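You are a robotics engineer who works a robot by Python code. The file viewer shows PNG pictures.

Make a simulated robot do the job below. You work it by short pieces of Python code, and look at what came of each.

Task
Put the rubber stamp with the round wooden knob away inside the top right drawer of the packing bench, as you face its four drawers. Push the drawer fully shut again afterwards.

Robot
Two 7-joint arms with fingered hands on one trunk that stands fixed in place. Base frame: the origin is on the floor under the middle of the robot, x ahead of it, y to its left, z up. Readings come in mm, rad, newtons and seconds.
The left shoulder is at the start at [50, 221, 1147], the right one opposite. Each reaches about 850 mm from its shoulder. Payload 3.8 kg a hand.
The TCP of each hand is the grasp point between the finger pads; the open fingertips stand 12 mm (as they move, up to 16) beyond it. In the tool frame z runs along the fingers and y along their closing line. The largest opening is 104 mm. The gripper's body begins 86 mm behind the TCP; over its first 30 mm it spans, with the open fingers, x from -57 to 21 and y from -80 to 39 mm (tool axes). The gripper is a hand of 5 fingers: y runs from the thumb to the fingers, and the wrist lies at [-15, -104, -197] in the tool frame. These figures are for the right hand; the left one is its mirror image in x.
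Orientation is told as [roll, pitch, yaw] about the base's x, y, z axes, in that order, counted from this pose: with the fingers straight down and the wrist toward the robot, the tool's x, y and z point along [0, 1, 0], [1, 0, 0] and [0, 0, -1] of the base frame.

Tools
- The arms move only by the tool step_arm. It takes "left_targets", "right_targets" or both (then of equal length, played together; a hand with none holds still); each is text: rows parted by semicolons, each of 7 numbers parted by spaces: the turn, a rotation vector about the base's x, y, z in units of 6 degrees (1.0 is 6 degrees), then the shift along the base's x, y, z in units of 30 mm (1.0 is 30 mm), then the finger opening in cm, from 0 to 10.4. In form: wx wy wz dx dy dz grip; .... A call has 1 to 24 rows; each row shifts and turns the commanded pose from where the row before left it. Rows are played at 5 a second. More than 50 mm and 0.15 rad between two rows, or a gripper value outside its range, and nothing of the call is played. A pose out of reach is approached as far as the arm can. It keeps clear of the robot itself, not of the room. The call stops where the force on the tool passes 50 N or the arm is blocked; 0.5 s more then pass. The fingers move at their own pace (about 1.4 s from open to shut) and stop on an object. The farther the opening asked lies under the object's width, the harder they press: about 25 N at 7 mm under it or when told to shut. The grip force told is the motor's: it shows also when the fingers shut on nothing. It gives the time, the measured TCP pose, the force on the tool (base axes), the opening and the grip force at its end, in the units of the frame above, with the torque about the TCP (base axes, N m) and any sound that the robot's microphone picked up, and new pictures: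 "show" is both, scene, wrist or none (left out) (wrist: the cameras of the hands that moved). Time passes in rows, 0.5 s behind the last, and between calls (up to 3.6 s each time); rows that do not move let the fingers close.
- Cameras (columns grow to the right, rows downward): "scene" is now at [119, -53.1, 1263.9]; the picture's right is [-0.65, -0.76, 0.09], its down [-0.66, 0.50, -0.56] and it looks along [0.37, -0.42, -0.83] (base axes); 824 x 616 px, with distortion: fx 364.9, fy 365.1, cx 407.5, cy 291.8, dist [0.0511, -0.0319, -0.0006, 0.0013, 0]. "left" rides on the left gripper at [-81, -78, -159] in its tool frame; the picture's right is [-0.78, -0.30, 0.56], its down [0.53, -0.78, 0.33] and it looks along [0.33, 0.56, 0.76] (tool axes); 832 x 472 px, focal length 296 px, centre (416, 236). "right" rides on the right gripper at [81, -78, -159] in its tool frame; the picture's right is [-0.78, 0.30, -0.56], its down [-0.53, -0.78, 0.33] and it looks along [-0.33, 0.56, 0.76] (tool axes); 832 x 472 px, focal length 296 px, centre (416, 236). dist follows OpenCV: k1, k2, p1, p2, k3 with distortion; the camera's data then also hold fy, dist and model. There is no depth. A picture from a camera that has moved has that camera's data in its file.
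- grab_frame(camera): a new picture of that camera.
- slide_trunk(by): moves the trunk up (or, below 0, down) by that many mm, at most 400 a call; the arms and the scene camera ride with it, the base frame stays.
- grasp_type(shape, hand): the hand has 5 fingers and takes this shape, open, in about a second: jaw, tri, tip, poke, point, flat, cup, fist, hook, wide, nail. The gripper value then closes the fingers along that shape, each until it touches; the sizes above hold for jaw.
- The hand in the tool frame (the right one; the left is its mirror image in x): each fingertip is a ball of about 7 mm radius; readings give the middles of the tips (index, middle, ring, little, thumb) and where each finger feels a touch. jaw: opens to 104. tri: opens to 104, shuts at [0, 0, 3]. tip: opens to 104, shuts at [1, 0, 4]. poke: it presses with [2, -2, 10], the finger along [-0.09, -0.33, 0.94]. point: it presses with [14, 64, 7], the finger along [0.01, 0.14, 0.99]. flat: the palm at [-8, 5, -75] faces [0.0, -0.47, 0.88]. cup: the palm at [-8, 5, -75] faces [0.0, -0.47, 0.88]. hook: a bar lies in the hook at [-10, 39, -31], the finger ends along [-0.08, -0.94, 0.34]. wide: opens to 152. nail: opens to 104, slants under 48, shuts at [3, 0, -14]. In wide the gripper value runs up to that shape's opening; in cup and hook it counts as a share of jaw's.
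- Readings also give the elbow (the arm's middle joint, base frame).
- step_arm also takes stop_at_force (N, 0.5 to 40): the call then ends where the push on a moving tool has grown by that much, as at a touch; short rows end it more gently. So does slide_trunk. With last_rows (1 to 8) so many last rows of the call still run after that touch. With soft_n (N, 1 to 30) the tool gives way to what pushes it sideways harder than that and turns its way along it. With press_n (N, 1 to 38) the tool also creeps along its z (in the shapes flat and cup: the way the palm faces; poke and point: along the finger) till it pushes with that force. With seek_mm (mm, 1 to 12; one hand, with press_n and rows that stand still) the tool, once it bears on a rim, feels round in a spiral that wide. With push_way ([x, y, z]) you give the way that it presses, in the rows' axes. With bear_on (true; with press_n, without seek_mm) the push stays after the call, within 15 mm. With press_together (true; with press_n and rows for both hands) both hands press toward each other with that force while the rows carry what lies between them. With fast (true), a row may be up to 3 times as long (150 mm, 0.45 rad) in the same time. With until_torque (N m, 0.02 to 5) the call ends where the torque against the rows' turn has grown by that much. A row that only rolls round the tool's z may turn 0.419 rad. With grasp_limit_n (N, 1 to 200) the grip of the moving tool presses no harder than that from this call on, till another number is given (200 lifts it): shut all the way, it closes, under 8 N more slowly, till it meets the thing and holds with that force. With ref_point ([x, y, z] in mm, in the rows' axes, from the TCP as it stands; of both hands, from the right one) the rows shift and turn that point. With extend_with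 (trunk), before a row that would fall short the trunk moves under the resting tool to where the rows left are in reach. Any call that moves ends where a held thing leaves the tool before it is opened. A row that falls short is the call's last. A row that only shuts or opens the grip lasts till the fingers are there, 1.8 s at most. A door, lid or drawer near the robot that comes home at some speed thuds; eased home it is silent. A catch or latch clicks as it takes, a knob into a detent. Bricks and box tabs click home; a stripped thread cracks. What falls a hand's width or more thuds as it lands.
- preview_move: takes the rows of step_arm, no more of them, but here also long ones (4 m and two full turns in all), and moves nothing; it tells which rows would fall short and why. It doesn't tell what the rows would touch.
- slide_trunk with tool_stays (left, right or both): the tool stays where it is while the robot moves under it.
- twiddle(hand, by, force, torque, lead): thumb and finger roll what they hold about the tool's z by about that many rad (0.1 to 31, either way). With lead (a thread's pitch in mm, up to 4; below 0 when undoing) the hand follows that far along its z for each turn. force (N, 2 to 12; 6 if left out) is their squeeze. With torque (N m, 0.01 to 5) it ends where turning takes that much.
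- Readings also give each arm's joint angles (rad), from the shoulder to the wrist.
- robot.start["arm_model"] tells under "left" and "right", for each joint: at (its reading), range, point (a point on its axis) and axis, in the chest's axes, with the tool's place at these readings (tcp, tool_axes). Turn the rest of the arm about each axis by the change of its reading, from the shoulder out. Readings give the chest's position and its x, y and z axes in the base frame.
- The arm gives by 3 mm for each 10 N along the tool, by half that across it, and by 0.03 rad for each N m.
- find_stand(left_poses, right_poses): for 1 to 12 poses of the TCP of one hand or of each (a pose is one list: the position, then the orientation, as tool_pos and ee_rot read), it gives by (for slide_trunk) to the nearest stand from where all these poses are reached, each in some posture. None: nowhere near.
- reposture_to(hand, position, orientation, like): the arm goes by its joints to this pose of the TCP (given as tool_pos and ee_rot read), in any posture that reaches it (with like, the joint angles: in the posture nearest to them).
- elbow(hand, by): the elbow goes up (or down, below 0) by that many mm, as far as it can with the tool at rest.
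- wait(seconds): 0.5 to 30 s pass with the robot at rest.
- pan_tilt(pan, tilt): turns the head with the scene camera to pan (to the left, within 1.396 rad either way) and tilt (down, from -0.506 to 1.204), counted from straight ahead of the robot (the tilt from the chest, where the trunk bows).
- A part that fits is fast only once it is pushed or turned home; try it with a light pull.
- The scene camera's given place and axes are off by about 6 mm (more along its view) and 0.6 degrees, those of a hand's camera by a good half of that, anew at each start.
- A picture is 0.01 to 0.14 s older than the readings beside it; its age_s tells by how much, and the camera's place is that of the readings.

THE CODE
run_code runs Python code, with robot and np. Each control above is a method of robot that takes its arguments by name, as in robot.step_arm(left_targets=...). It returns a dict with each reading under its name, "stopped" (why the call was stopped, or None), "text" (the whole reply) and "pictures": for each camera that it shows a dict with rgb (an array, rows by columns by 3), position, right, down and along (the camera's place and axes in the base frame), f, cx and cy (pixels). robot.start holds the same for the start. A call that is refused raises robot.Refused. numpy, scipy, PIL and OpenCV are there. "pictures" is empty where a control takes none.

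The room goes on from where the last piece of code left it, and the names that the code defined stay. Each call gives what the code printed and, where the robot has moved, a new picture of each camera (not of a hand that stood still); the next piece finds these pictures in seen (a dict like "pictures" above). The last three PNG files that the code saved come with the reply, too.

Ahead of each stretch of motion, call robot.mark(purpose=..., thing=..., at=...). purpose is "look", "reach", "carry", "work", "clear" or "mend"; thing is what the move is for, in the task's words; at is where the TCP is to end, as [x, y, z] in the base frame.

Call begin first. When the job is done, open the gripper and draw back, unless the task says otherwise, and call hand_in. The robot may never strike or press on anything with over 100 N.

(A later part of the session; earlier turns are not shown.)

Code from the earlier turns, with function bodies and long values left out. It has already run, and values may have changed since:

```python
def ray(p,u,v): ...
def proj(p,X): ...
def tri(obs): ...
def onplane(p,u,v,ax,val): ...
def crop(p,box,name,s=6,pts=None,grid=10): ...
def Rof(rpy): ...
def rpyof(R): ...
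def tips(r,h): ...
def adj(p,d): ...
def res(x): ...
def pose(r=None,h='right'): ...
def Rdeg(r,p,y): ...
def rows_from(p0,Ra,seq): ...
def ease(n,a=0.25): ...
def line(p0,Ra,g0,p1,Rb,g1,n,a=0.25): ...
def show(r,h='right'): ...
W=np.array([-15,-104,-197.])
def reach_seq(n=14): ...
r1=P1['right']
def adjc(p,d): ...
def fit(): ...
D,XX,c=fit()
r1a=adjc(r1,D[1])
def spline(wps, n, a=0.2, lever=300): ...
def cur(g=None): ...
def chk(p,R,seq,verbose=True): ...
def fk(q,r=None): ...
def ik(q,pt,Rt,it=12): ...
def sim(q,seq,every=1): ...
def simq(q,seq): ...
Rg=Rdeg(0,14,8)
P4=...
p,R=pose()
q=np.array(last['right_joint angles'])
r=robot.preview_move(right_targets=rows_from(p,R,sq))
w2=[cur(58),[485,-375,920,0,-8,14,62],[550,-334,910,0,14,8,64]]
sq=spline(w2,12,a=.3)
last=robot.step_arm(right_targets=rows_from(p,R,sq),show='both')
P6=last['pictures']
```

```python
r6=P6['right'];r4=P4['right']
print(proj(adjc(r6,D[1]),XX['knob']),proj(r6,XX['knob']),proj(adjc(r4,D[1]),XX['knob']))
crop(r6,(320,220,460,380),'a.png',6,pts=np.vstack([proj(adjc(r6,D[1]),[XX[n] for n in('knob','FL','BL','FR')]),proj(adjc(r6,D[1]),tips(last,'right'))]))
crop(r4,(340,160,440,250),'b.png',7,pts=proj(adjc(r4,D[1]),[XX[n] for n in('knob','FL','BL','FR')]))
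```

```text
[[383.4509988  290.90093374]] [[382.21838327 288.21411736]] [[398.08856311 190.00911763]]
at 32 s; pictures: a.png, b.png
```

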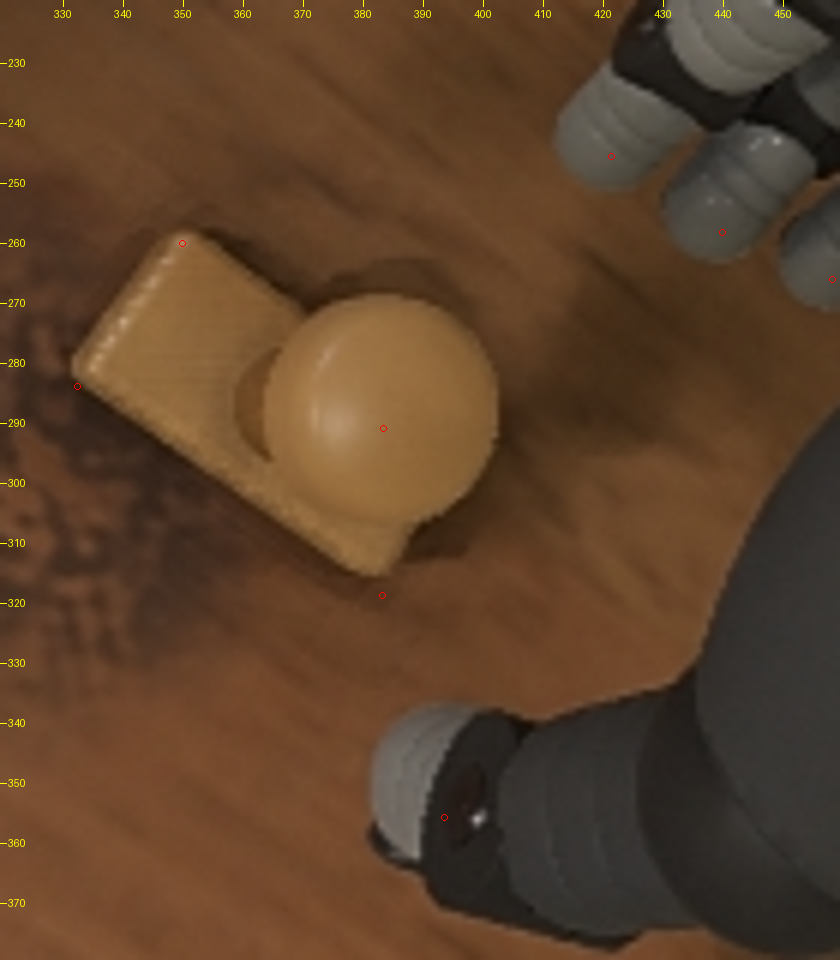

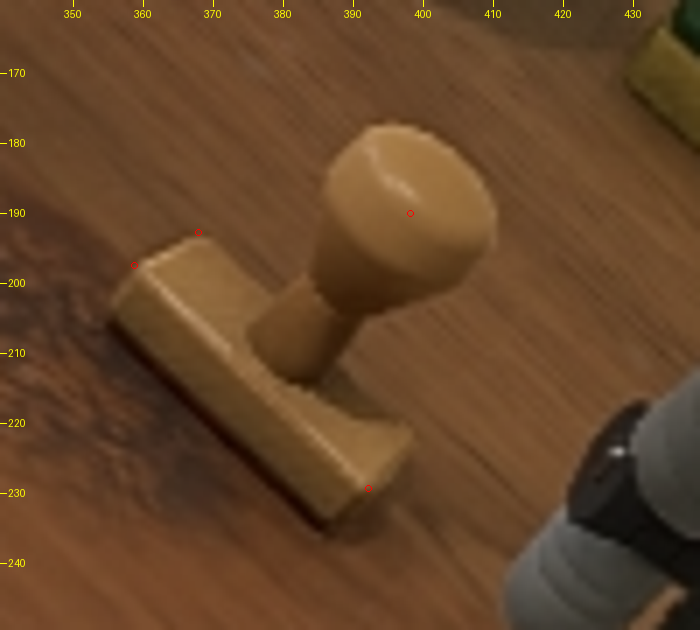

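```python
for nm,f in(('adj',lambda c:adjc(c,D[1])),('raw',lambda c:c)):
    print(nm,tri([(f(r6),383.2,287.8),(f(r4),398.3,190),(f(r1),382,183)]))
K=(tri([(adjc(r6,D[1]),383.2,287.8),(adjc(r4,D[1]),398.3,190),(r1a,382,183)])[0]+onplane(r6,383.2,287.8,2,856))/2
print(K)
gk=np.array([K[0],K[1],854.5])+2.5*Rg[:,0]-3*Rg[:,2];print(gk)
p,R=pose()
robot.mark(purpose='reach',thing='rubber stamp with the round wooden knob',at=[float(v) for v in gk.round()])
last=robot.step_arm(right_targets=rows_from(p,R,line(p,R,64,gk,Rg,56,6,.35)),show='both');show(last)
r7=last['pictures']['right']
crop(r7,(330,200,490,380),'a.png',5,pts=proj(r7,tips(last,'right')))
```

```text
adj (array([ 551.8, -333.7,  855.6]), [1.3, 0.6, 1.1])
raw (array([ 551.3, -335.3,  853.9]), [0.2, 0.4, 0.3])
[ 551.4 -334.1  855.8]
[ 551.77076983 -331.52332277  857.41088718]
stopped None t 33.5
  tool_pos [551.5, -330.5, 857.8]
  ee_rot [-0.003, 0.24, 0.143]
  force [0.0, -0.6, 0.1]
  torque [0.01, -0.01, 0.02]
  width 56.7
  grip_force 0.0
  joint angles [0.756, 0.841, -0.438, 1.599, 0.906, -1.457, 0.171]
  elbow [190.0, -431.7, 994.9]
  fingertips [[6.1, 35.5, 3.6], [-10.8, 35.6, 4.2], [-27.2, 36.2, 0.4], [-43.2, 37.9, -11.3], [0.1, -35.8, 2.6]]
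clock: 33.5
right_shape: jaw
right joints allow a turn about the tool's z of: [1.222, -1.571]
trunk travel left (down, up): [-227.0, 229.0]
chest position: [10.1, -0.3, 1153.8]
chest axes: [[0.9903, 0.0, -0.1392], [0.0, 1.0, 0.0001], [0.1392, -0.0001, 0.9903]]
head pan, tilt: [-0.716, 0.873]
stops so far: 1
at 33 s; pictures: scene, right, a.png
```

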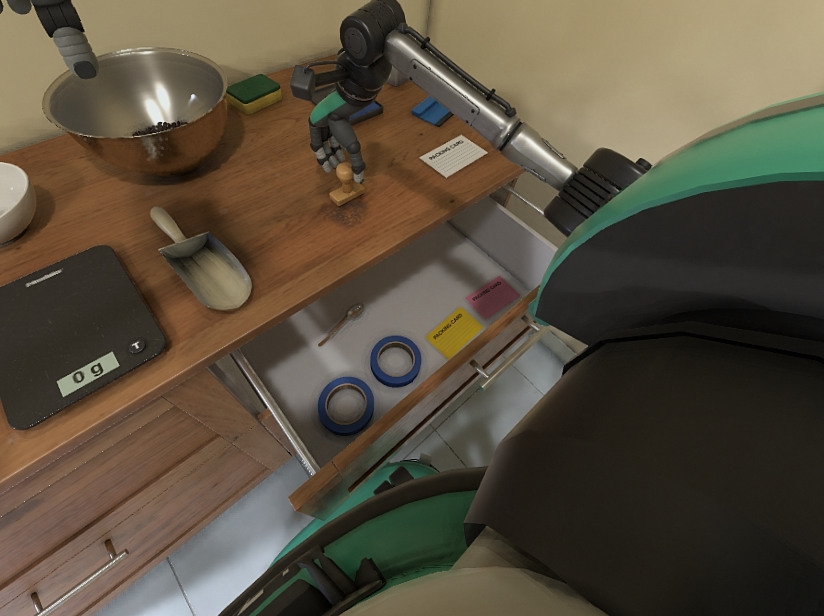

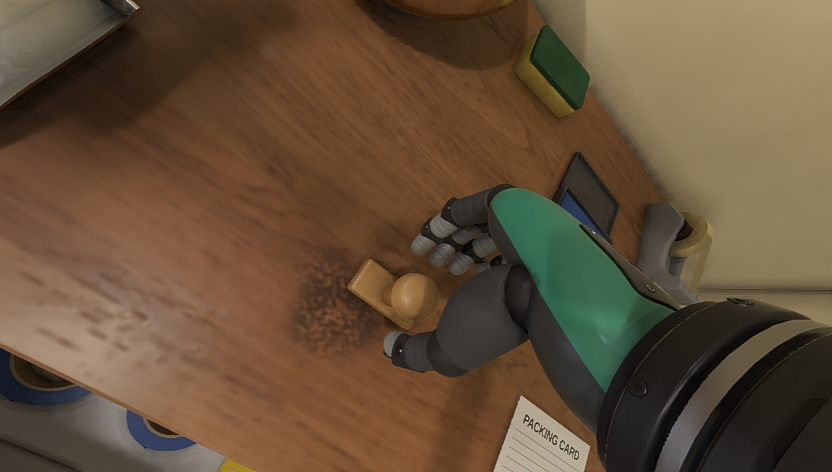

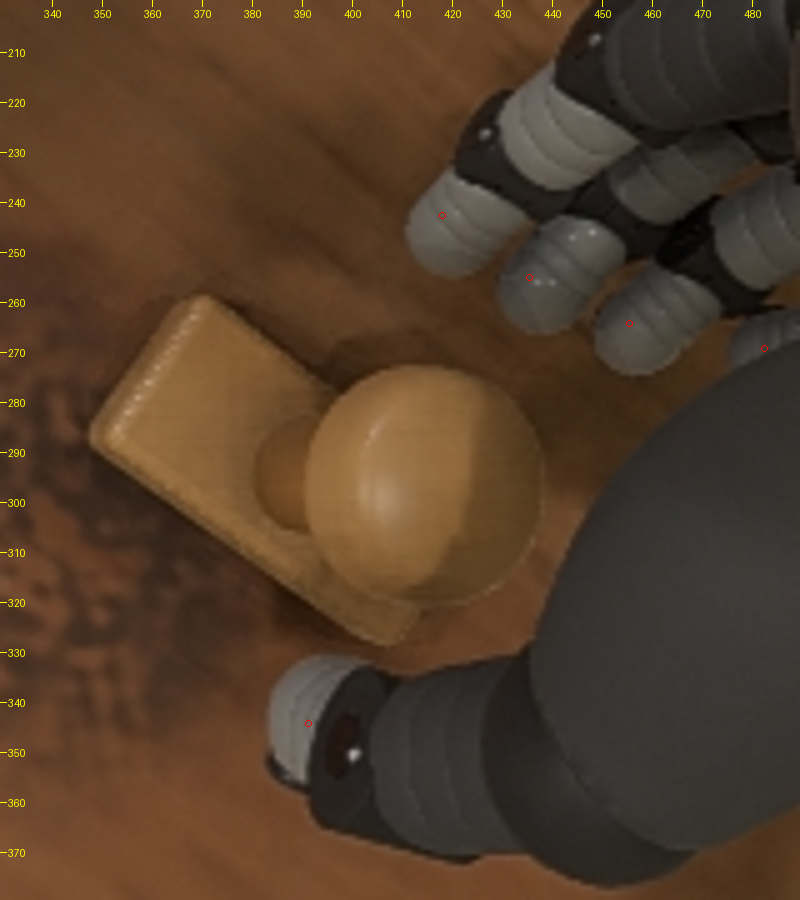

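```python
robot.mark(purpose='reach',thing='rubber stamp with the round wooden knob',at=[551.,-331.,857.])
last=robot.step_arm(right_targets='0 0 0 0 -0.06 0 4.6; 0 0 0 0 0 0 0',grasp_limit_n=14,show='both');show(last)
r8=last['pictures']['right']
crop(r8,(330,200,490,380),'a.png',5,pts=proj(r8,tips(last,'right')))
crop(last['pictures']['scene'],(290,110,400,220),'b.png',7)
```

```text
stopped None t 35.2
  tool_pos [552.8, -332.9, 857.2]
  ee_rot [-0.003, 0.24, 0.143]
  force [0.0, -0.4, 0.4]
  torque [0.01, 0.0, 0.01]
  width 19.5
  grip_force 9.6
  joint angles [0.756, 0.843, -0.436, 1.595, 0.906, -1.457, 0.166]
  elbow [190.0, -431.7, 994.9]
  fingertips [[6.1, 17.6, 4.4], [-10.6, 15.0, 4.9], [-27.4, 11.6, 1.6], [-43.4, 15.8, -12.8], [-0.4, -23.4, 4.2]]
clock: 35.2
right_shape: jaw
right_touch: [[3.4, 13.4, 2.7], [-8.3, 11.9, 2.5], -, -, [-0.3, -17.1, 3.5]]
right joints allow a turn about the tool's z of: [2.443, -1.571]
trunk travel left (down, up): [-227.0, 229.0]
chest position: [10.2, -0.4, 1153.8]
chest axes: [[0.9902, 0.0, -0.1393], [0.0, 1.0, 0.0001], [0.1393, -0.0001, 0.9902]]
head pan, tilt: [-0.716, 0.873]
stops so far: 1
at 35 s; pictures: scene, right, a.png, b.png
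```

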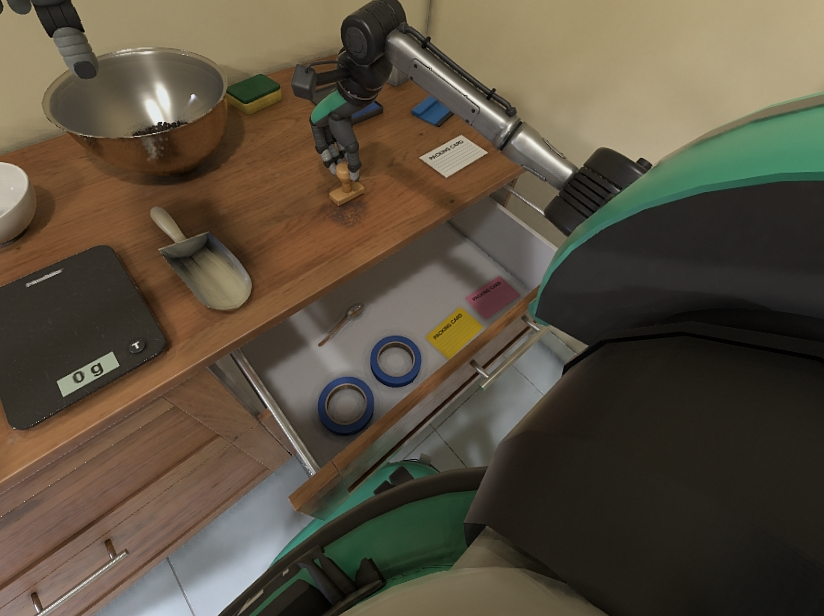

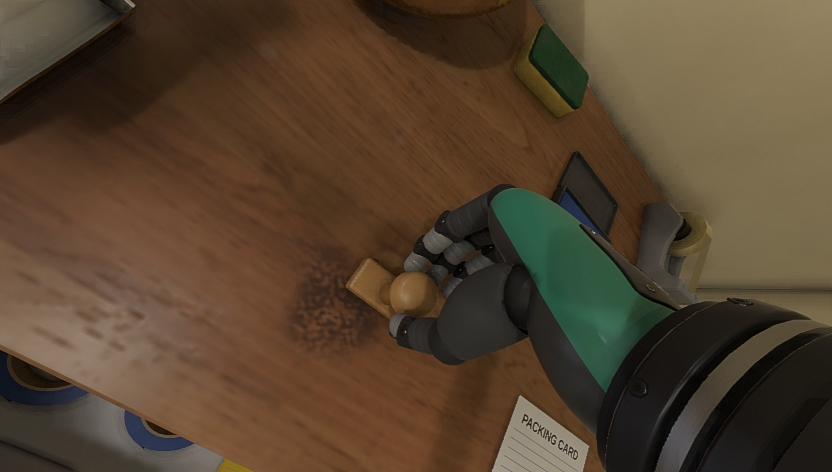

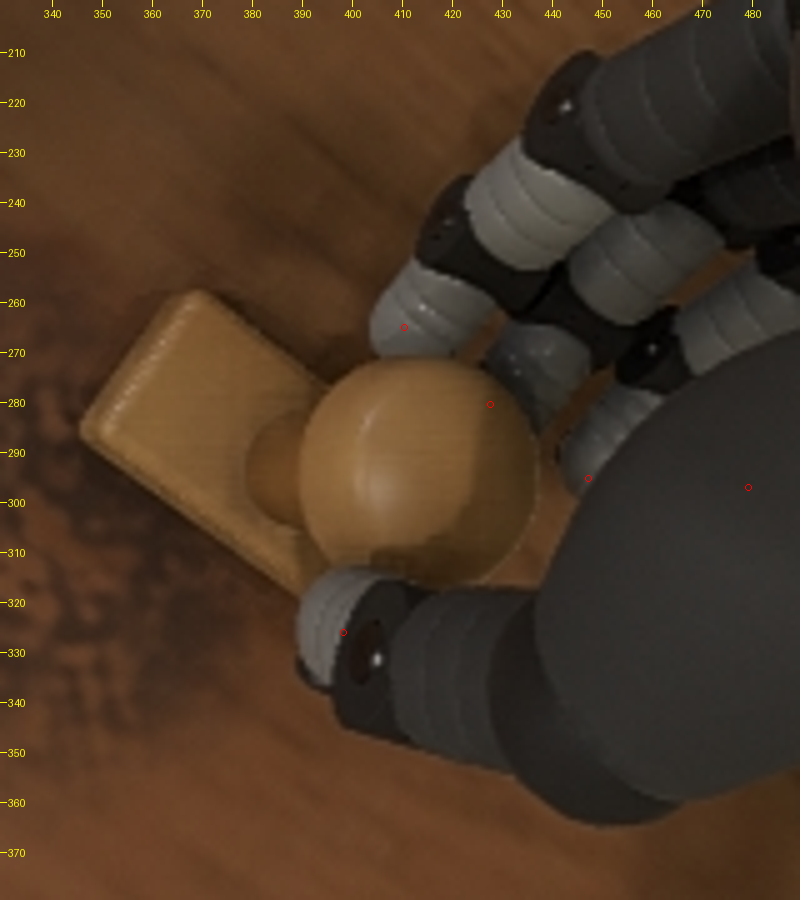

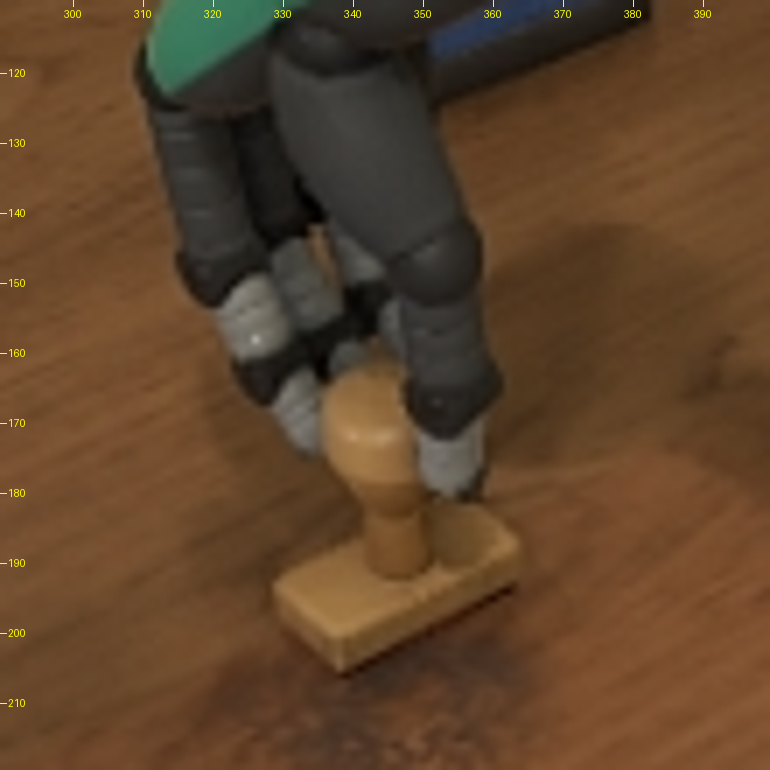

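```python
s8=adjc(last['pictures']['scene'],D[0]);r4a=adjc(r4,D[1]);r6a=adjc(r6,D[1])
l8=adjc(robot.grab_frame(camera='left')['pictures']['left'],D[2])
crop(s8,(290,260,560,460),'a.png',5,grid=20)
crop(l8,(540,260,832,472),'b.png',4,grid=20)
print('spoon end',tri([(s8,319.5,346),(r4a,180,289)]),'bowl',tri([(s8,355,311),(r4a,242,329)]))
print('yellow BL',tri([(s8,427,338),(r4a,186,461),(r6a,244.5,420.5)]))
```

```text
spoon end (array([ 478.1, -184.1,  491.8]), [2.3, 2.3]) bowl (array([ 496.8, -297.8,  502.3]), [1.1, 1.1])
yellow BL (array([ 332.7, -382.2,  520.1]), [4.8, 7.1, 3.0])
at 35 s; pictures: a.png, b.png
```

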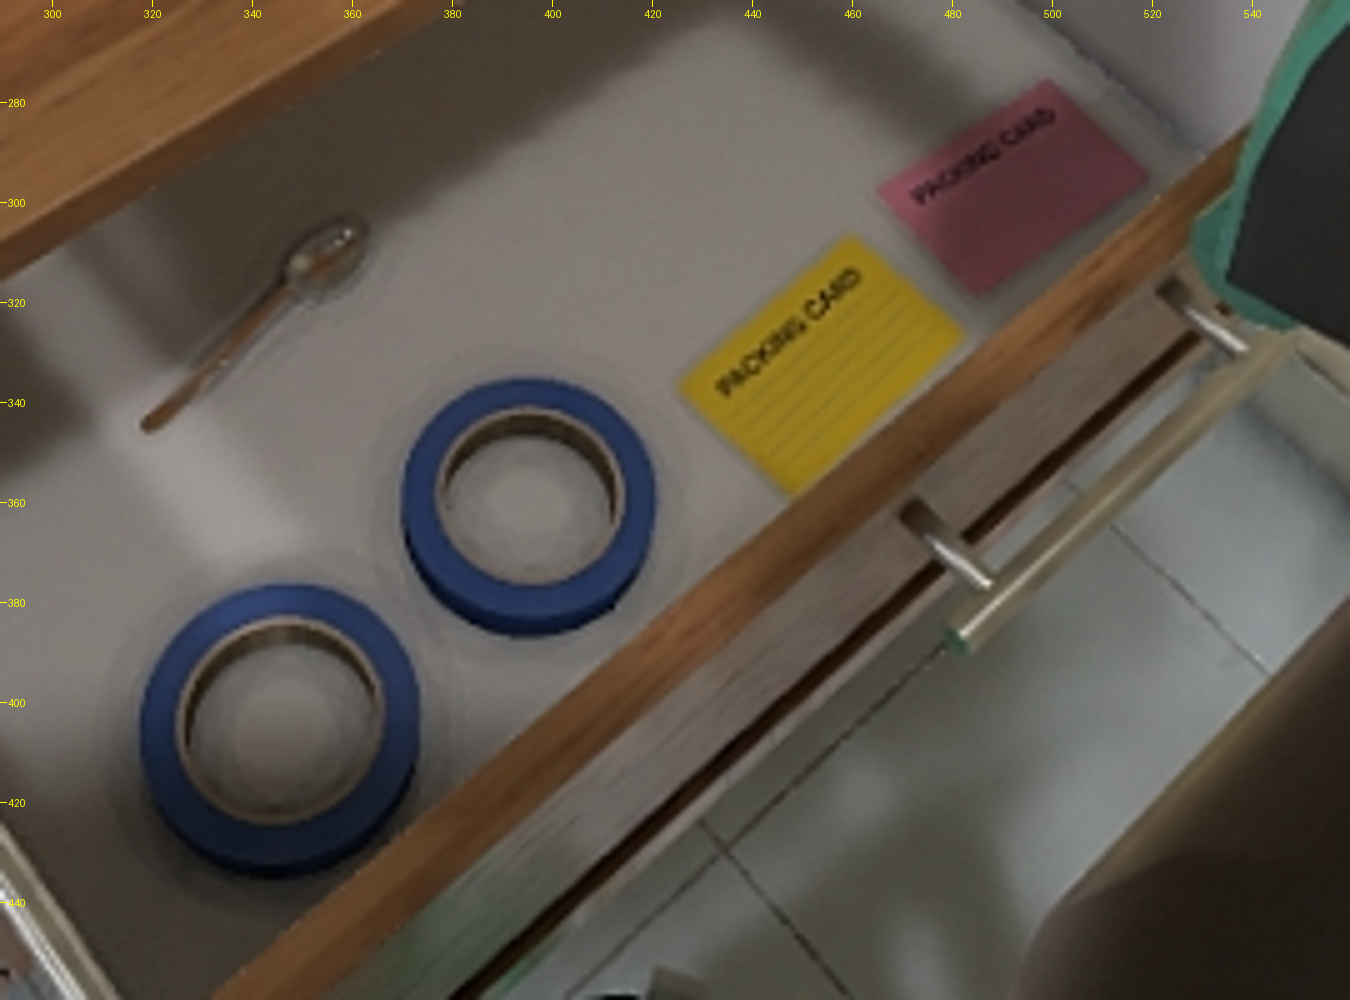

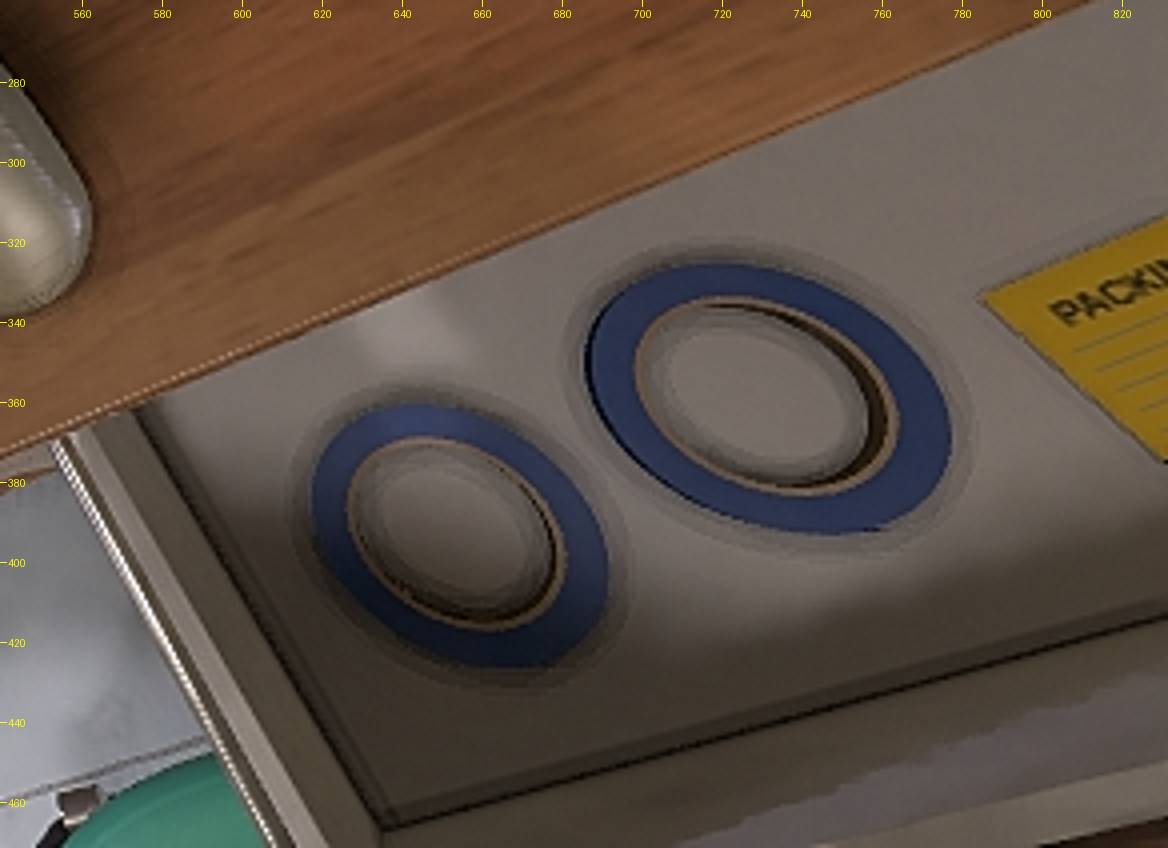

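```python
print('yellow BL',tri([(s8,425.5,336.7),(l8,785,333.5),(r6a,244.5,420.5)]))
zf=497
print('yellow',[onplane(s8,u,v,2,zf) for u,v in[(425.5,336.7),(459.5,306),(483,326)]],'pink',[onplane(s8,u,v,2,zf) for u,v in[(465,297.5),(499,275)]])
print('tape2',onplane(s8,395.3,358.7,2,zf+24),'front top edge',[onplane(s8,u,v,2,776) for u,v in[(448,360),(457,368)]])
def dbox(P,lo,hi):
    P=np.atleast_2d(P);return np.linalg.norm(np.maximum(0,np.maximum(np.array(lo)-P,P-np.array(hi))),axis=1)
HAND=[((0,22,0),10),((-42,25,-12),10),((0,40,-18),10),((-42,42,-25),10),((0,45,-40),11),((-42,42,-50),11),((8,28,-80),14),((-45,28,-80),14),((-15,-5,-105),30),((0,-35,0),10),((0,-48,-25),12),((0,-45,-60),20),((-15,-45,-135),38),((-15,-70,-160),40),((-15,-104,-197),45),((81,-78,-159),28),((60,-105,-175),15)]
def clear(q,xf=195):
    a,Rm,pts,_=fk(q)
    hp=np.array([a+Rm@np.array(h) for h,_ in HAND]);hr=np.array([r for _,r in HAND])
    el,wr=pts[3],pts[5];t=np.linspace(0,1,12)[:,None]
    fa=pts[4]+(wr-pts[4])*t;fr=np.full(12,38.)
    ua=pts[1]+(el-pts[1])*t
    AP=np.vstack([fa,ua,[el],[(el+pts[4])/2]]);AR=np.r_[fr,np.full(12,55.),70,60]
    boxes={'front':([xf,-737,455],[xf+20,-3,777]),'slab':([409,-760,755],[900,800,803]),'rack':([-1200,-940,0],[-100,-490,2000]),'bar':([xf-45,-456,738],[xf,-285,753])}
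    return {k:(int((dbox(hp,*b)-hr).min()),int((dbox(AP,*b)-AR).min())) for k,b in boxes.items()},el
def simc(q,seq,every=1,xf=195):
    for i,(pt,Rt,g) in enumerate(seq):
        q,e=ik(q,pt,Rt);c,el=clear(q,xf(pt) if callable(xf) else xf)
        if i%every==0 or i==len(seq)-1:print(i,pt.round(),np.degrees(rpyof(Rt)).round(),q.round(2),'elb',el.round(),round(e,2),c)
    return q
p,R=pose();q=np.array(last['right_joint angles'])
c0=cur(0)
w3=[c0,[545,-336,895,0,13.8,8,0],[450,-375,905,0,13.8,8,0],[358,-420,875,0,13.8,8,0],[335,-435,780,0,13.8,8,0],[340,-440,680,0,13.8,8,0],[375,-440,600,0,13.8,8,0]]
sq=spline(w3,22,a=.18);chk(p,R,sq,False)
qq=simc(q,sq);_=simc(qq,[(np.array([382,-440,553.]),sq[-1][1],0)])
```

```text
yellow BL (array([ 336.5, -379.2,  522.9]), [4.0, 8.5, 5.8])
yellow [array([ 340.5, -387.8,  497. ]), array([ 350.4, -512.9,  497. ]), array([ 274.5, -518. ,  497. ])] pink [array([ 359.6, -542.3,  497. ]), array([ 353.3, -667.4,  497. ])]
tape2 [ 335.4 -289.1  521. ] front top edge [array([ 211.5, -267. ,  776. ]), array([ 194.6, -268.7,  776. ])]
max step 33.39616298736435 0.0024624300202692657
0 [ 552. -333.  867.] [-0. 14.  8.] [ 0.77  0.85 -0.43  1.6   0.91 -1.48  0.17] elb [ 191. -432. 1001.] 0.0 {'front': (309, 153), 'slab': (48, 199), 'rack': (570, 218), 'bar': (335, 177)}
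1 [ 550. -334.  884.] [-0. 14.  8.] [ 0.79  0.86 -0.42  1.62  0.93 -1.51  0.18] elb [ 192. -434. 1006.] 0.0 {'front': (312, 158), 'slab': (66, 208), 'rack': (567, 218), 'bar': (340, 182)}
2 [ 543. -337.  896.] [ 0. 14.  8.] [ 0.79  0.88 -0.4   1.65  0.95 -1.54  0.19] elb [ 189. -439. 1009.] 0.0 {'front': (310, 162), 'slab': (77, 214), 'rack': (560, 215), 'bar': (338, 186)}
3 [ 523. -345.  901.] [ 0. 14.  8.] [ 0.72  0.94 -0.35  1.73  0.99 -1.54  0.2 ] elb [ 171. -452. 1013.] 0.0 {'front': (294, 167), 'slab': (82, 229), 'rack': (540, 202), 'bar': (323, 190)}
4 [ 494. -356.  903.] [ 0. 14.  8.] [ 0.59  1.05 -0.26  1.84  1.06 -1.51  0.23] elb [ 141. -470. 1023.] 0.0 {'front': (270, 181), 'slab': (85, 246), 'rack': (509, 172), 'bar': (299, 200)}
5 [ 464. -369.  905.] [ 0. 14.  8.] [ 0.39  1.17 -0.12  1.94  1.15 -1.45  0.25] elb [ 107. -489. 1042.] 0.0 {'front': (244, 209), 'slab': (86, 265), 'rack': (476, 137), 'bar': (274, 224)}
6 [ 437. -381.  904.] [ 0. 14.  8.] [ 0.1   1.27  0.12  2.01  1.23 -1.37  0.26] elb [  76. -501. 1065.] 0.0 {'front': (221, 241), 'slab': (86, 277), 'rack': (448, 105), 'bar': (252, 253)}
7 [ 408. -394.  899.] [ 0. 14.  8.] [-0.24  1.24  0.45  2.08  1.24 -1.36  0.21] elb [  43. -501. 1061.] 0.0 {'front': (196, 246), 'slab': (80, 278), 'rack': (417, 73), 'bar': (227, 259)}
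8 [ 382. -407.  890.] [ 0. 14.  8.] [-0.35  1.09  0.59  2.14  1.18 -1.43  0.13] elb [  15. -488. 1030.] 0.0 {'front': (170, 230), 'slab': (72, 275), 'rack': (389, 44), 'bar': (201, 238)}
9 [ 362. -418.  879.] [ 0. 14.  8.] [-0.42  0.99  0.67  2.17  1.15 -1.45  0.06] elb [  -7. -476. 1014.] 0.0 {'front': (148, 227), 'slab': (65, 270), 'rack': (368, 24), 'bar': (179, 230)}
10 [ 351. -424.  863.] [ 0. 14.  8.] [-0.46  0.94  0.69  2.17  1.13 -1.43  0.01] elb [ -21. -468. 1005.] 0.0 {'front': (129, 225), 'slab': (56, 259), 'rack': (357, 12), 'bar': (160, 225)}
11 [ 343. -429.  837.] [ 0. 14.  8.] [-0.5   0.89  0.67  2.16  1.09 -1.38 -0.04] elb [ -34. -459.  998.] 0.0 {'front': (106, 211), 'slab': (38, 238), 'rack': (348, 3), 'bar': (136, 220)}
12 [ 337. -433.  806.] [ 0. 14.  8.] [-0.53  0.85  0.62  2.12  1.04 -1.31 -0.08] elb [ -43. -452.  992.] 0.0 {'front': (85, 192), 'slab': (16, 213), 'rack': (342, -1), 'bar': (114, 210)}
13 [ 335. -435.  776.] [ 0. 14.  8.] [-0.53  0.83  0.56  2.08  1.01 -1.24 -0.1 ] elb [ -46. -447.  987.] 0.0 {'front': (75, 171), 'slab': (8, 189), 'rack': (339, -1), 'bar': (100, 192)}
14 [ 336. -437.  748.] [ 0. 14.  8.] [-0.51  0.82  0.49  2.02  0.98 -1.17 -0.12] elb [ -45. -444.  983.] 0.0 {'front': (68, 149), 'slab': (4, 166), 'rack': (340, 1), 'bar': (93, 173)}
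15 [ 337. -439.  720.] [ 0. 14.  8.] [-0.49  0.81  0.42  1.95  0.95 -1.1  -0.15] elb [ -41. -442.  977.] 0.0 {'front': (69, 125), 'slab': (3, 144), 'rack': (341, 6), 'bar': (89, 151)}
16 [ 339. -440.  692.] [ 0. 14.  8.] [-0.45  0.8   0.34  1.88  0.92 -1.04 -0.17] elb [ -36. -438.  970.] 0.0 {'front': (71, 102), 'slab': (4, 123), 'rack': (343, 12), 'bar': (92, 128)}
17 [ 343. -440.  666.] [ 0. 14.  8.] [-0.39  0.79  0.27  1.8   0.9  -0.99 -0.19] elb [ -28. -434.  962.] 0.0 {'front': (72, 79), 'slab': (9, 104), 'rack': (347, 21), 'bar': (98, 106)}
18 [ 352. -440.  640.] [ 0. 14.  8.] [-0.31  0.78  0.18  1.7   0.89 -0.94 -0.21] elb [ -13. -430.  951.] 0.0 {'front': (67, 58), 'slab': (6, 83), 'rack': (356, 35), 'bar': (95, 86)}
19 [ 363. -440.  620.] [ 0. 14.  8.] [-0.23  0.76  0.11  1.61  0.87 -0.91 -0.24] elb [   1. -424.  942.] 0.0 {'front': (67, 44), 'slab': (10, 65), 'rack': (367, 50), 'bar': (97, 73)}
20 [ 371. -440.  607.] [ 0. 14.  8.] [-0.17  0.74  0.07  1.54  0.87 -0.89 -0.26] elb [  12. -420.  936.] 0.0 {'front': (68, 35), 'slab': (10, 54), 'rack': (375, 62), 'bar': (97, 64)}
21 [ 375. -440.  600.] [ 0. 14.  8.] [-0.14  0.73  0.05  1.51  0.86 -0.88 -0.27] elb [  18. -417.  932.] 0.0 {'front': (70, 31), 'slab': (7, 48), 'rack': (379, 68), 'bar': (98, 60)}
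0 [ 382. -440.  553.] [ 0. 14.  8.] [-0.02  0.67 -0.04  1.3   0.87 -0.79 -0.37] elb [  42. -401.  916.] 0.0 {'front': (70, 0), 'slab': (22, 40), 'rack': (386, 97), 'bar': (91, 29)}
at 35 s; pictures: none, as the robot has not moved
```

```python
import time
def evalpath(w,q,n=14,extra=None,xf=195):
    sq=spline(w,n,a=.01);m={}
    E=0
    for pt,Rt,g in sq:
        q,e=ik(q,pt,Rt,4);E=max(E,e);c,el=clear(q,xf(pt) if callable(xf) else xf)
        for k,v in c.items():
            m[k+'H']=min(m.get(k+'H',999),v[0]);m[k+'A']=min(m.get(k+'A',999),v[1])
    return m,E,q,el
t0=time.time()
base_last=last
for dz in(0,60):
  last=dict(base_last);last['chest position']=list(np.array(base_last['chest position'])+[0,0,dz])
  for ye,yw,pm in[(-420,8,14),(-420,8,26),(-420,-15,24),(-480,8,24),(-540,8,24),(-540,-15,22),(-420,35,24),(-480,35,24),(-480,60,20)]:
    c1=list(c0);c1[2]+=dz
    w=[c1,[545,-336,895+dz*.5,0,13.8,8,0],[450,(-334+ye)/2,900,0,(14+pm)/2,(8+yw)/2,0],[345,ye+15,865,0,pm,yw,0],[322,ye,780,0,pm,yw,0],[328,ye,680,0,(14+pm)/2,yw,0],[372,ye,600,0,13.8,yw,0],[385,ye,553,0,13.8,yw,0]]
    m,E,qe,el=evalpath(w,q)
    print(dz,ye,yw,pm,{k:m[k] for k in('frontH','frontA','slabH','slabA','rackA')},round(E,3),el.round(),qe.round(2))
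last=base_last
print(time.time()-t0)
```

```text
0 -420 8 14 {'frontH': 55, 'frontA': 1, 'slabH': 8, 'slabA': 37, 'rackA': -8} 0.0 [  41. -400.  916.] [-0.02  0.67 -0.09  1.34  0.82 -0.79 -0.29]
0 -420 8 26 {'frontH': 63, 'frontA': 3, 'slabH': 7, 'slabA': 37, 'rackA': 17} 0.001 [  43. -407.  921.] [-0.02  0.7  -0.13  1.34  0.84 -0.76 -0.26]
0 -420 -15 24 {'frontH': 63, 'frontA': 0, 'slabH': 13, 'slabA': 42, 'rackA': 10} 0.0 [  35. -401.  917.] [-0.05  0.68 -0.13  1.41  0.54 -0.79  0.34]
0 -480 8 24 {'frontH': 62, 'frontA': 5, 'slabH': 7, 'slabA': 37, 'rackA': 13} 0.0 [  57. -409.  923.] [ 0.04  0.7  -0.03  1.17  0.99 -0.78 -0.52]
0 -540 8 24 {'frontH': 62, 'frontA': 10, 'slabH': 7, 'slabA': 37, 'rackA': 23} 0.0 [  87. -410.  926.] [ 0.18  0.7   0.05  0.91  1.1  -0.83 -0.8 ]
0 -540 -15 22 {'frontH': 61, 'frontA': 5, 'slabH': 15, 'slabA': 42, 'rackA': 13} 0.0 [  69. -408.  923.] [ 0.09  0.69  0.05  1.03  0.85 -0.75 -0.19]
0 -420 35 24 {'frontH': 42, 'frontA': 11, 'slabH': 0, 'slabA': 21, 'rackA': 22} 0.0 [  63. -411.  925.] [ 0.07  0.72 -0.17  1.23  1.13 -0.86 -0.91]
0 -480 35 24 {'frontH': 42, 'frontA': 13, 'slabH': 0, 'slabA': 21, 'rackA': 22} 0.001 [  82. -408.  924.] [ 0.15  0.7  -0.05  1.02  1.19 -0.94 -1.16]
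0 -480 60 20 {'frontH': 32, 'frontA': 29, 'slabH': -6, 'slabA': 0, 'rackA': 24} 0.0 [ 114. -410.  933.] [ 0.3   0.72 -0.17  0.87  1.3  -1.09 -1.63]
60 -420 8 14 {'frontH': 55, 'frontA': 21, 'slabH': 8, 'slabA': 37, 'rackA': -13} 0.002 [  77. -389.  969.] [ 0.13  0.64 -0.28  1.04  0.94 -0.6  -0.4 ]
60 -420 8 26 {'frontH': 63, 'frontA': 23, 'slabH': 7, 'slabA': 37, 'rackA': 34} 0.002 [  80. -396.  975.] [ 0.15  0.68 -0.36  1.04  0.98 -0.57 -0.37]
60 -420 -15 24 {'frontH': 63, 'frontA': 18, 'slabH': 12, 'slabA': 42, 'rackA': 17} 0.0 [  69. -391.  970.] [ 0.1   0.65 -0.33  1.12  0.58 -0.59  0.34]
60 -480 8 24 {'frontH': 62, 'frontA': 28, 'slabH': 7, 'slabA': 37, 'rackA': 23} 0.0 [ 102. -396.  979.] [ 0.24  0.67 -0.29  0.81  1.21 -0.6  -0.72]
60 -540 8 24 {'frontH': 62, 'frontA': 50, 'slabH': 7, 'slabA': 38, 'rackA': 26} 0.009 [ 197. -379. 1010.] [ 0.66  0.58 -0.1   0.09  1.37 -0.66 -1.39]
60 -540 -15 22 {'frontH': 61, 'frontA': 31, 'slabH': 14, 'slabA': 42, 'rackA': 12} 0.0 [ 125. -391.  981.] [ 0.34  0.64 -0.18  0.59  1.08 -0.55 -0.44]
60 -420 35 24 {'frontH': 42, 'frontA': 34, 'slabH': 0, 'slabA': 21, 'rackA': 37} 0.0 [ 102. -391.  975.] [ 0.24  0.65 -0.35  0.9   1.28 -0.72 -1.12]
60 -480 35 24 {'frontH': 42, 'frontA': 42, 'slabH': 0, 'slabA': 21, 'rackA': 28} 0.001 [ 139. -384.  981.] [ 0.39  0.61 -0.22  0.58  1.34 -0.81 -1.44]
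60 -480 60 20 {'frontH': 31, 'frontA': 71, 'slabH': -40, 'slabA': -8, 'rackA': 33} 0.574 [ 259. -347. 1046.] [ 0.94  0.48 -0.31  0.03  1.41 -0.93 -2.3 ]
1.0020837783813477
at 35 s; pictures: none, as the robot has not moved
```

```python
def mk(v,dz):
    ye,yw,pm,xm,x2,p2,xe,ym=v
    c1=list(c0);c1[2]+=dz
    w=[c1]+([[545,-336,895,0,13.8,8,0]] if dz<30 else [])
    return w+[[450,(-334+ym)/2,905+dz*.3,0,(14+pm)/2,(8+yw)/2,0],[xm+22,ym,865,0,pm,yw,0],[xm,(ym+ye)/2,780,0,pm,yw,0],[x2,ye,680,0,p2,yw,0],[xe-10,ye,600,0,14.5,yw,0],[xe,ye,550,0,13.8,yw,0]]
rng=np.random.default_rng(0)
lo=np.array([-540,-25,14,290,300,14,378,-520]);hi=np.array([-410,40,40,340,360,32,405,-360])
best={}
for dz in(0,80):
    last=dict(base_last);last['chest position']=list(np.array(base_last['chest position'])+[0,0,dz])
    v=np.array([-450,8,28,315,325,22,388,-420.]);bs=-1e9
    for it in range(220):
        u=np.clip(v+(hi-lo)*rng.normal(size=8)*0.15*(rng.random(8)<.5)*(it>0),lo,hi)
        m,E,qe,el=evalpath(mk(u,dz),q,16)
        s=min(m['frontH'],m['frontA'],m['slabH']+12,m['slabA']+12,m['rackA'])-500*E-20*max(0,0.7-qe[3])
        if s>bs:bs=s;v=u;best[dz]=(v,m,qe)
    print(dz,bs,best[dz][0].round(),best[dz][1],best[dz][2].round(2))
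last=base_last
```

```text
0 16.961461111335627 [-419.    9.   40.  319.  303.   21.  386. -396.] {'frontH': 41, 'frontA': 17, 'slabH': 5, 'slabA': 37, 'rackH': 341, 'rackA': 31, 'barH': 61, 'barA': 48} [ 0.08  0.91 -0.46  1.33  0.97 -0.6  -0.08]
80 26.996907156162784 [-451.   -3.   37.  300.  307.   14.  378. -393.] {'frontH': 38, 'frontA': 27, 'slabH': 15, 'slabA': 48, 'rackH': 311, 'rackA': 27, 'barH': 58, 'barA': 58} [ 0.24  0.69 -0.5   0.85  1.07 -0.44 -0.25]
at 35 s; pictures: none, as the robot has not moved
```

```python
def mk2(v):
    ye,yw,pm,xm,x2,p2,xe,ym,ywm,x3,p1=v
    return [c0,[545,-336,897,0,14.5,8,0],[450,(-334+ym)/2,910,0,p1,(8+ywm)/2,0],[xm+22,ym,868,0,pm,ywm,0],[xm,(ym+ye)/2,780,0,pm,ywm,0],[x2,ye,685,0,p2,(yw+ywm)/2,0],[x3,ye,600,0,14.5,yw,0],[xe,ye,550,0,13.8,yw,0]]
lo=np.array([-520,-25,14,280,280,14,380,-520,-30,340,14]);hi=np.array([-410,40,42,340,360,36,400,-360,40,390,36])
v=np.array([-425,9,40,308,298,22,386,-396,5,365,27.]);bs=-1e9
for it in range(900):
    u=np.clip(v+(hi-lo)*rng.normal(size=11)*0.12*(rng.random(11)<.35)*(it>0),lo,hi)
    m,E,qe,el=evalpath(mk2(u),q,22)
    a=np.array([m['frontH']-5,m['frontA'],m['slabH']+4,m['slabA'],m['rackA']-8],float)
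    s=-5*np.log(np.exp(-a/5).sum())-500*E
    if s>bs:bs=s;v=u;bm=m
print(v.round(),bm)
w3=mk2(v);print(np.round(w3))
sq=spline(w3[:-1],24,a=.15);chk(p,R,sq,False)
qq=simc(q,sq,2);_=simc(qq,[(np.array(w3[-1][:3]),Rdeg(*w3[-1][3:6]),0)])
print(robot.preview_move(right_targets=rows_from(p,R,sq))['text'])
```

```text
[-445.  -11.   42.  283.  309.   14.  384. -397.   35.  345.   29.] {'frontH': 37, 'frontA': 32, 'slabH': 25, 'slabA': 43, 'rackH': 318, 'rackA': 97, 'barH': 57, 'barA': 62}
[[ 553. -333.  857.   -0.   14.    8.    0.]
 [ 545. -336.  897.    0.   14.    8.    0.]
 [ 450. -366.  910.    0.   29.   21.    0.]
 [ 305. -397.  868.    0.   42.   35.    0.]
 [ 283. -421.  780.    0.   42.   35.    0.]
 [ 309. -445.  685.    0.   14.   12.    0.]
 [ 345. -445.  600.    0.   14.  -11.    0.]
 [ 384. -445.  550.    0.   14.  -11.    0.]]
max step 42.90191670935619 0.156058091404986
0 [ 551. -334.  871.] [-0. 14.  8.] [ 0.78  0.85 -0.43  1.61  0.92 -1.49  0.17] elb [ 191. -432. 1002.] 0.0 {'front': (309, 154), 'slab': (52, 201), 'rack': (570, 218), 'bar': (336, 178)}
2 [ 536. -339.  901.] [ 0. 16.  9.] [ 0.8   0.89 -0.4   1.65  0.97 -1.58  0.17] elb [ 190. -440. 1013.] 0.0 {'front': (306, 165), 'slab': (82, 217), 'rack': (560, 216), 'bar': (335, 189)}
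4 [ 483. -356.  909.] [ 0. 25. 17.] [ 0.78  0.97 -0.38  1.71  1.11 -1.73  0.06] elb [ 175. -457. 1025.] 0.0 {'front': (269, 179), 'slab': (86, 237), 'rack': (541, 203), 'bar': (298, 202)}
6 [ 422. -372.  908.] [ 0. 32. 25.] [ 0.66  1.1  -0.34  1.83  1.23 -1.8  -0.02] elb [ 143. -478. 1040.] 0.0 {'front': (224, 198), 'slab': (83, 259), 'rack': (496, 173), 'bar': (255, 218)}
8 [ 350. -384.  892.] [ 0. 39. 32.] [ 0.36  1.33 -0.22  2.02  1.36 -1.72 -0.06] elb [  94. -504. 1082.] 0.0 {'front': (167, 250), 'slab': (71, 269), 'rack': (427, 124), 'bar': (198, 266)}
10 [ 303. -399.  864.] [ 0. 42. 35.] [-0.03  1.96 -0.23  2.14  1.69 -1.12 -0.09] elb [  95. -494. 1246.] 0.0 {'front': (114, 297), 'slab': (57, 244), 'rack': (379, 125), 'bar': (145, 327)}
12 [ 284. -419.  787.] [ 0. 42. 35.] [-0.18  1.84 -0.28  2.07  1.5  -1.   -0.08] elb [  98. -505. 1205.] 0.0 {'front': (47, 219), 'slab': (31, 175), 'rack': (356, 128), 'bar': (78, 249)}
14 [ 287. -432.  745.] [ 0. 35. 31.] [-0.17  1.79 -0.4   2.    1.47 -0.8  -0.09] elb [  91. -509. 1190.] 0.0 {'front': (37, 178), 'slab': (25, 147), 'rack': (355, 121), 'bar': (58, 208)}
16 [ 298. -442.  714.] [ 0. 21. 22.] [-0.1   1.84 -0.66  1.96  1.49 -0.36 -0.01] elb [  86. -508. 1200.] 0.0 {'front': (37, 133), 'slab': (29, 148), 'rack': (334, 116), 'bar': (57, 163)}
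18 [ 310. -445.  681.] [ 0. 14. 11.] [-0.05  1.71 -0.75  1.89  1.07 -0.26  0.46] elb [  75. -513. 1165.] 0.0 {'front': (43, 91), 'slab': (30, 136), 'rack': (317, 104), 'bar': (66, 121)}
20 [ 327. -445.  639.] [ 0. 14. -0.] [ 0.01  1.5  -0.75  1.77  0.86 -0.39  0.7 ] elb [  66. -511. 1105.] 0.0 {'front': (50, 61), 'slab': (32, 106), 'rack': (331, 95), 'bar': (79, 92)}
22 [ 342. -445.  607.] [ 0. 14. -9.] [ 0.04  1.33 -0.73  1.65  0.76 -0.49  0.82] elb [  63. -501. 1059.] 0.0 {'front': (41, 47), 'slab': (36, 84), 'rack': (345, 93), 'bar': (72, 78)}
23 [ 345. -445.  600.] [  0.  15. -11.] [ 0.05  1.3  -0.72  1.63  0.74 -0.51  0.83] elb [  63. -498. 1050.] 0.0 {'front': (41, 44), 'slab': (39, 80), 'rack': (348, 93), 'bar': (70, 75)}
0 [ 384. -445.  550.] [ -0.  14. -11.] [ 0.22  1.05 -0.76  1.33  0.8  -0.51  0.59] elb [  84. -464.  987.] 0.0 {'front': (68, 27), 'slab': (25, 43), 'rack': (385, 115), 'bar': (89, 58)}
every row is in reach
right fingertips at the last pose, as now bent (base frame): [[361.0, -442.0, 592.0], [356.0, -458.0, 591.0], [350.0, -473.0, 596.0], [354.0, -490.0, 608.0], [321.0, -440.0, 602.0]]
at 35 s; pictures: scene
```

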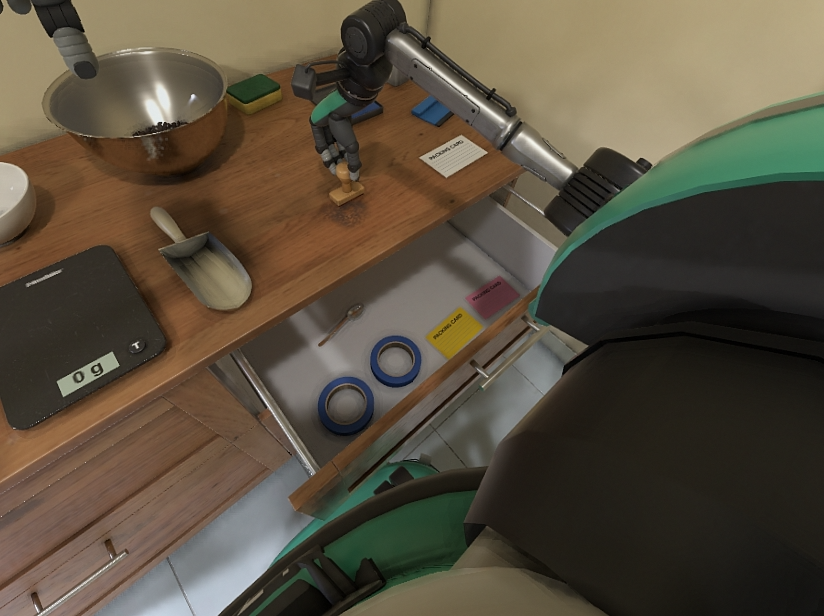

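```python
def worst_rack(pt,Rt,zmin=0):
    w=pt+Rt@W;s=np.array([50,-221,1149.]);d=np.linalg.norm(w-s);ax=(w-s)/d
    a=(293**2-331**2+d*d)/(2*d);r=np.sqrt(max(293**2-a*a,0))
    u=np.cross(ax,[0,0,1]);u/=np.linalg.norm(u);vv=np.cross(ax,u);t=np.linspace(0,2*np.pi,90)[:,None]
    E=s+a*ax+r*(np.cos(t)*u+np.sin(t)*vv)
    return int((dbox(E,[-1200,-940,0],[-100,-490,2000])-70).min())
w3=[c0,[545,-336,897,0,15,9,0],[450,-362,910,0,28,16,0],[325,-392,870,0,40,22,0],[293,-408,780,0,40,22,0],[305,-425,685,0,27,16,0],[355,-440,600,0,15,8,0],[386,-442,550,0,13.8,8,0]]
sq=spline(w3,34,a=.01)
print([worst_rack(a,b) for a,b,_ in sq])
_=simc(q,sq,2)
```

```text
[220, 219, 215, 209, 201, 193, 184, 175, 165, 154, 143, 131, 118, 106, 93, 80, 68, 57, 50, 48, 44, 38, 31, 25, 22, 21, 21, 24, 29, 37, 47, 61, 78, 98]
0 [ 550. -334.  883.] [-0. 14.  9.] [ 0.8   0.85 -0.42  1.61  0.93 -1.52  0.17] elb [ 194. -433. 1006.] 0.0 {'front': (312, 158), 'slab': (64, 207), 'rack': (570, 219), 'bar': (339, 182)}
2 [ 535. -339.  901.] [ 0. 16. 10.] [ 0.82  0.88 -0.41  1.64  0.98 -1.59  0.15] elb [ 193. -439. 1013.] 0.0 {'front': (307, 166), 'slab': (82, 216), 'rack': (563, 217), 'bar': (335, 190)}
4 [ 504. -348.  907.] [ 0. 21. 12.] [ 0.79  0.94 -0.39  1.69  1.05 -1.67  0.13] elb [ 181. -450. 1020.] 0.0 {'front': (283, 173), 'slab': (86, 229), 'rack': (548, 208), 'bar': (313, 196)}
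6 [ 465. -358.  910.] [ 0. 26. 15.] [ 0.73  1.01 -0.36  1.76  1.13 -1.74  0.11] elb [ 164. -463. 1028.] 0.0 {'front': (255, 182), 'slab': (87, 246), 'rack': (529, 194), 'bar': (285, 204)}
8 [ 430. -367.  909.] [ 0. 30. 17.] [ 0.64  1.09 -0.31  1.84  1.2  -1.78  0.1 ] elb [ 143. -476. 1037.] 0.0 {'front': (228, 195), 'slab': (84, 259), 'rack': (503, 173), 'bar': (259, 214)}
10 [ 390. -376.  901.] [ 0. 35. 19.] [ 0.51  1.19 -0.26  1.92  1.28 -1.77  0.09] elb [ 118. -490. 1052.] 0.0 {'front': (196, 215), 'slab': (75, 267), 'rack': (464, 147), 'bar': (227, 232)}
12 [ 352. -384.  887.] [-0. 38. 21.] [ 0.3   1.33 -0.17  2.01  1.36 -1.7   0.09] elb [  91. -504. 1079.] 0.0 {'front': (162, 248), 'slab': (65, 265), 'rack': (427, 120), 'bar': (194, 264)}
14 [ 325. -392.  870.] [ 0. 40. 22.] [-0.23  1.5   0.22  2.07  1.45 -1.52  0.1 ] elb [  72. -513. 1125.] 0.0 {'front': (133, 288), 'slab': (53, 249), 'rack': (399, 101), 'bar': (164, 309)}
16 [ 306. -399.  836.] [ 0. 40. 22.] [-0.32  1.31  0.29  2.09  1.28 -1.58  0.04] elb [  45. -506. 1076.] 0.0 {'front': (95, 245), 'slab': (39, 219), 'rack': (379, 75), 'bar': (126, 263)}
18 [ 294. -406.  791.] [ 0. 40. 22.] [-0.38  1.26  0.24  2.06  1.19 -1.5   0.01] elb [  33. -501. 1062.] 0.0 {'front': (55, 209), 'slab': (28, 178), 'rack': (366, 63), 'bar': (85, 236)}
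20 [ 294. -413.  755.] [ 0. 39. 21.] [-0.37  1.23  0.15  2.    1.14 -1.39 -0.01] elb [  30. -498. 1054.] 0.0 {'front': (43, 181), 'slab': (17, 147), 'rack': (364, 60), 'bar': (67, 209)}
22 [ 298. -418.  722.] [ 0. 33. 19.] [-0.42  1.16  0.17  1.95  1.08 -1.26 -0.04] elb [  14. -491. 1037.] 0.0 {'front': (45, 150), 'slab': (18, 126), 'rack': (365, 44), 'bar': (65, 179)}
24 [ 304. -424.  690.] [-0. 28. 16.] [-0.45  1.08  0.16  1.89  1.02 -1.12 -0.07] elb [-1.000e+00 -4.810e+02  1.021e+03] 0.0 {'front': (47, 119), 'slab': (19, 111), 'rack': (366, 29), 'bar': (67, 148)}
26 [ 314. -430.  661.] [-0. 23. 13.] [-0.42  1.01  0.12  1.81  0.98 -1.   -0.09] elb [  -6. -471. 1004.] 0.0 {'front': (53, 89), 'slab': (25, 97), 'rack': (356, 25), 'bar': (80, 118)}
28 [ 332. -436.  633.] [ 0. 18. 10.] [-0.35  0.94  0.06  1.71  0.95 -0.89 -0.11] elb [  -4. -458.  983.] 0.0 {'front': (57, 62), 'slab': (20, 83), 'rack': (354, 30), 'bar': (85, 91)}
30 [ 353. -440.  603.] [-0. 15.  8.] [-0.23  0.87 -0.02  1.57  0.93 -0.81 -0.16] elb [   9. -444.  962.] 0.0 {'front': (56, 37), 'slab': (24, 66), 'rack': (362, 48), 'bar': (85, 67)}
32 [ 374. -442.  569.] [ 0. 14.  8.] [-0.07  0.79 -0.12  1.39  0.93 -0.75 -0.26] elb [  34. -427.  939.] 0.0 {'front': (63, 14), 'slab': (23, 47), 'rack': (379, 78), 'bar': (87, 44)}
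33 [ 386. -442.  550.] [-0. 14.  8.] [ 0.02  0.75 -0.17  1.27  0.94 -0.73 -0.32] elb [  52. -416.  929.] 0.0 {'front': (74, 6), 'slab': (20, 36), 'rack': (390, 98), 'bar': (95, 35)}
at 35 s; pictures: none, as the robot has not moved
```

```python
w3=[c0,[545,-336,897,0,15,9,0],[450,-362,910,0,28,16,0],[323,-392,870,0,40,22,0],[290,-408,780,0,40,22,0],[303,-425,685,0,27,16,0],[346,-440,612,0,15,8,0]]
sq=spline(w3,24,a=.18);chk(p,R,sq,False)
rows=rows_from(p,R,sq)
t=robot.preview_move(right_targets=rows)['text'];print(t.split('\n')[0])
if t.startswith('every row'):
    robot.mark(purpose='carry',thing='rubber stamp into the top right drawer',at=[346.,-440.,612.])
    last=robot.step_arm(right_targets=rows,show='both');show(last);P9=last['pictures']
    print(clear(np.array(last['right_joint angles'])))
```

```text
max step 35.88370982858113 0.0839939291979204
every row is in reach
stopped None t 40.5
  tool_pos [346.2, -439.1, 610.6]
  ee_rot [-0.001, 0.26, 0.138]
  force [0.6, 0.4, -0.7]
  torque [0.01, 0.0, -0.04]
  width 18.9
  grip_force 13.6
  joint angles [-0.286, 0.82, 0.072, 1.621, 0.901, -0.852, -0.19]
  elbow [-2.8, -433.8, 955.7]
  fingertips [[6.0, 18.6, 5.2], [-11.9, 15.8, 4.1], [-27.6, 9.5, 0.0], [-42.4, 12.3, -12.7], [0.3, -20.5, 2.9]]
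clock: 40.5
right_shape: jaw
right_touch: [[4.9, 14.5, 4.5], [-9.4, 12.5, 3.3], -, -, [0.9, -15.1, 3.7]]
right joints allow a turn about the tool's z of: [3.491, -1.92]
trunk travel left (down, up): [-227.0, 229.0]
chest position: [10.1, -0.4, 1153.7]
chest axes: [[0.9902, 0.0, -0.1394], [0.0, 1.0, 0.0002], [0.1394, -0.0002, 0.9902]]
head pan, tilt: [-0.716, 0.873]
stops so far: 1
({'front': (51, 37), 'slab': (27, 76), 'rack': (353, 38), 'bar': (81, 67)}, array([  -5.26615033, -436.3033602 ,  956.13838956]))
at 41 s; pictures: scene, right
```

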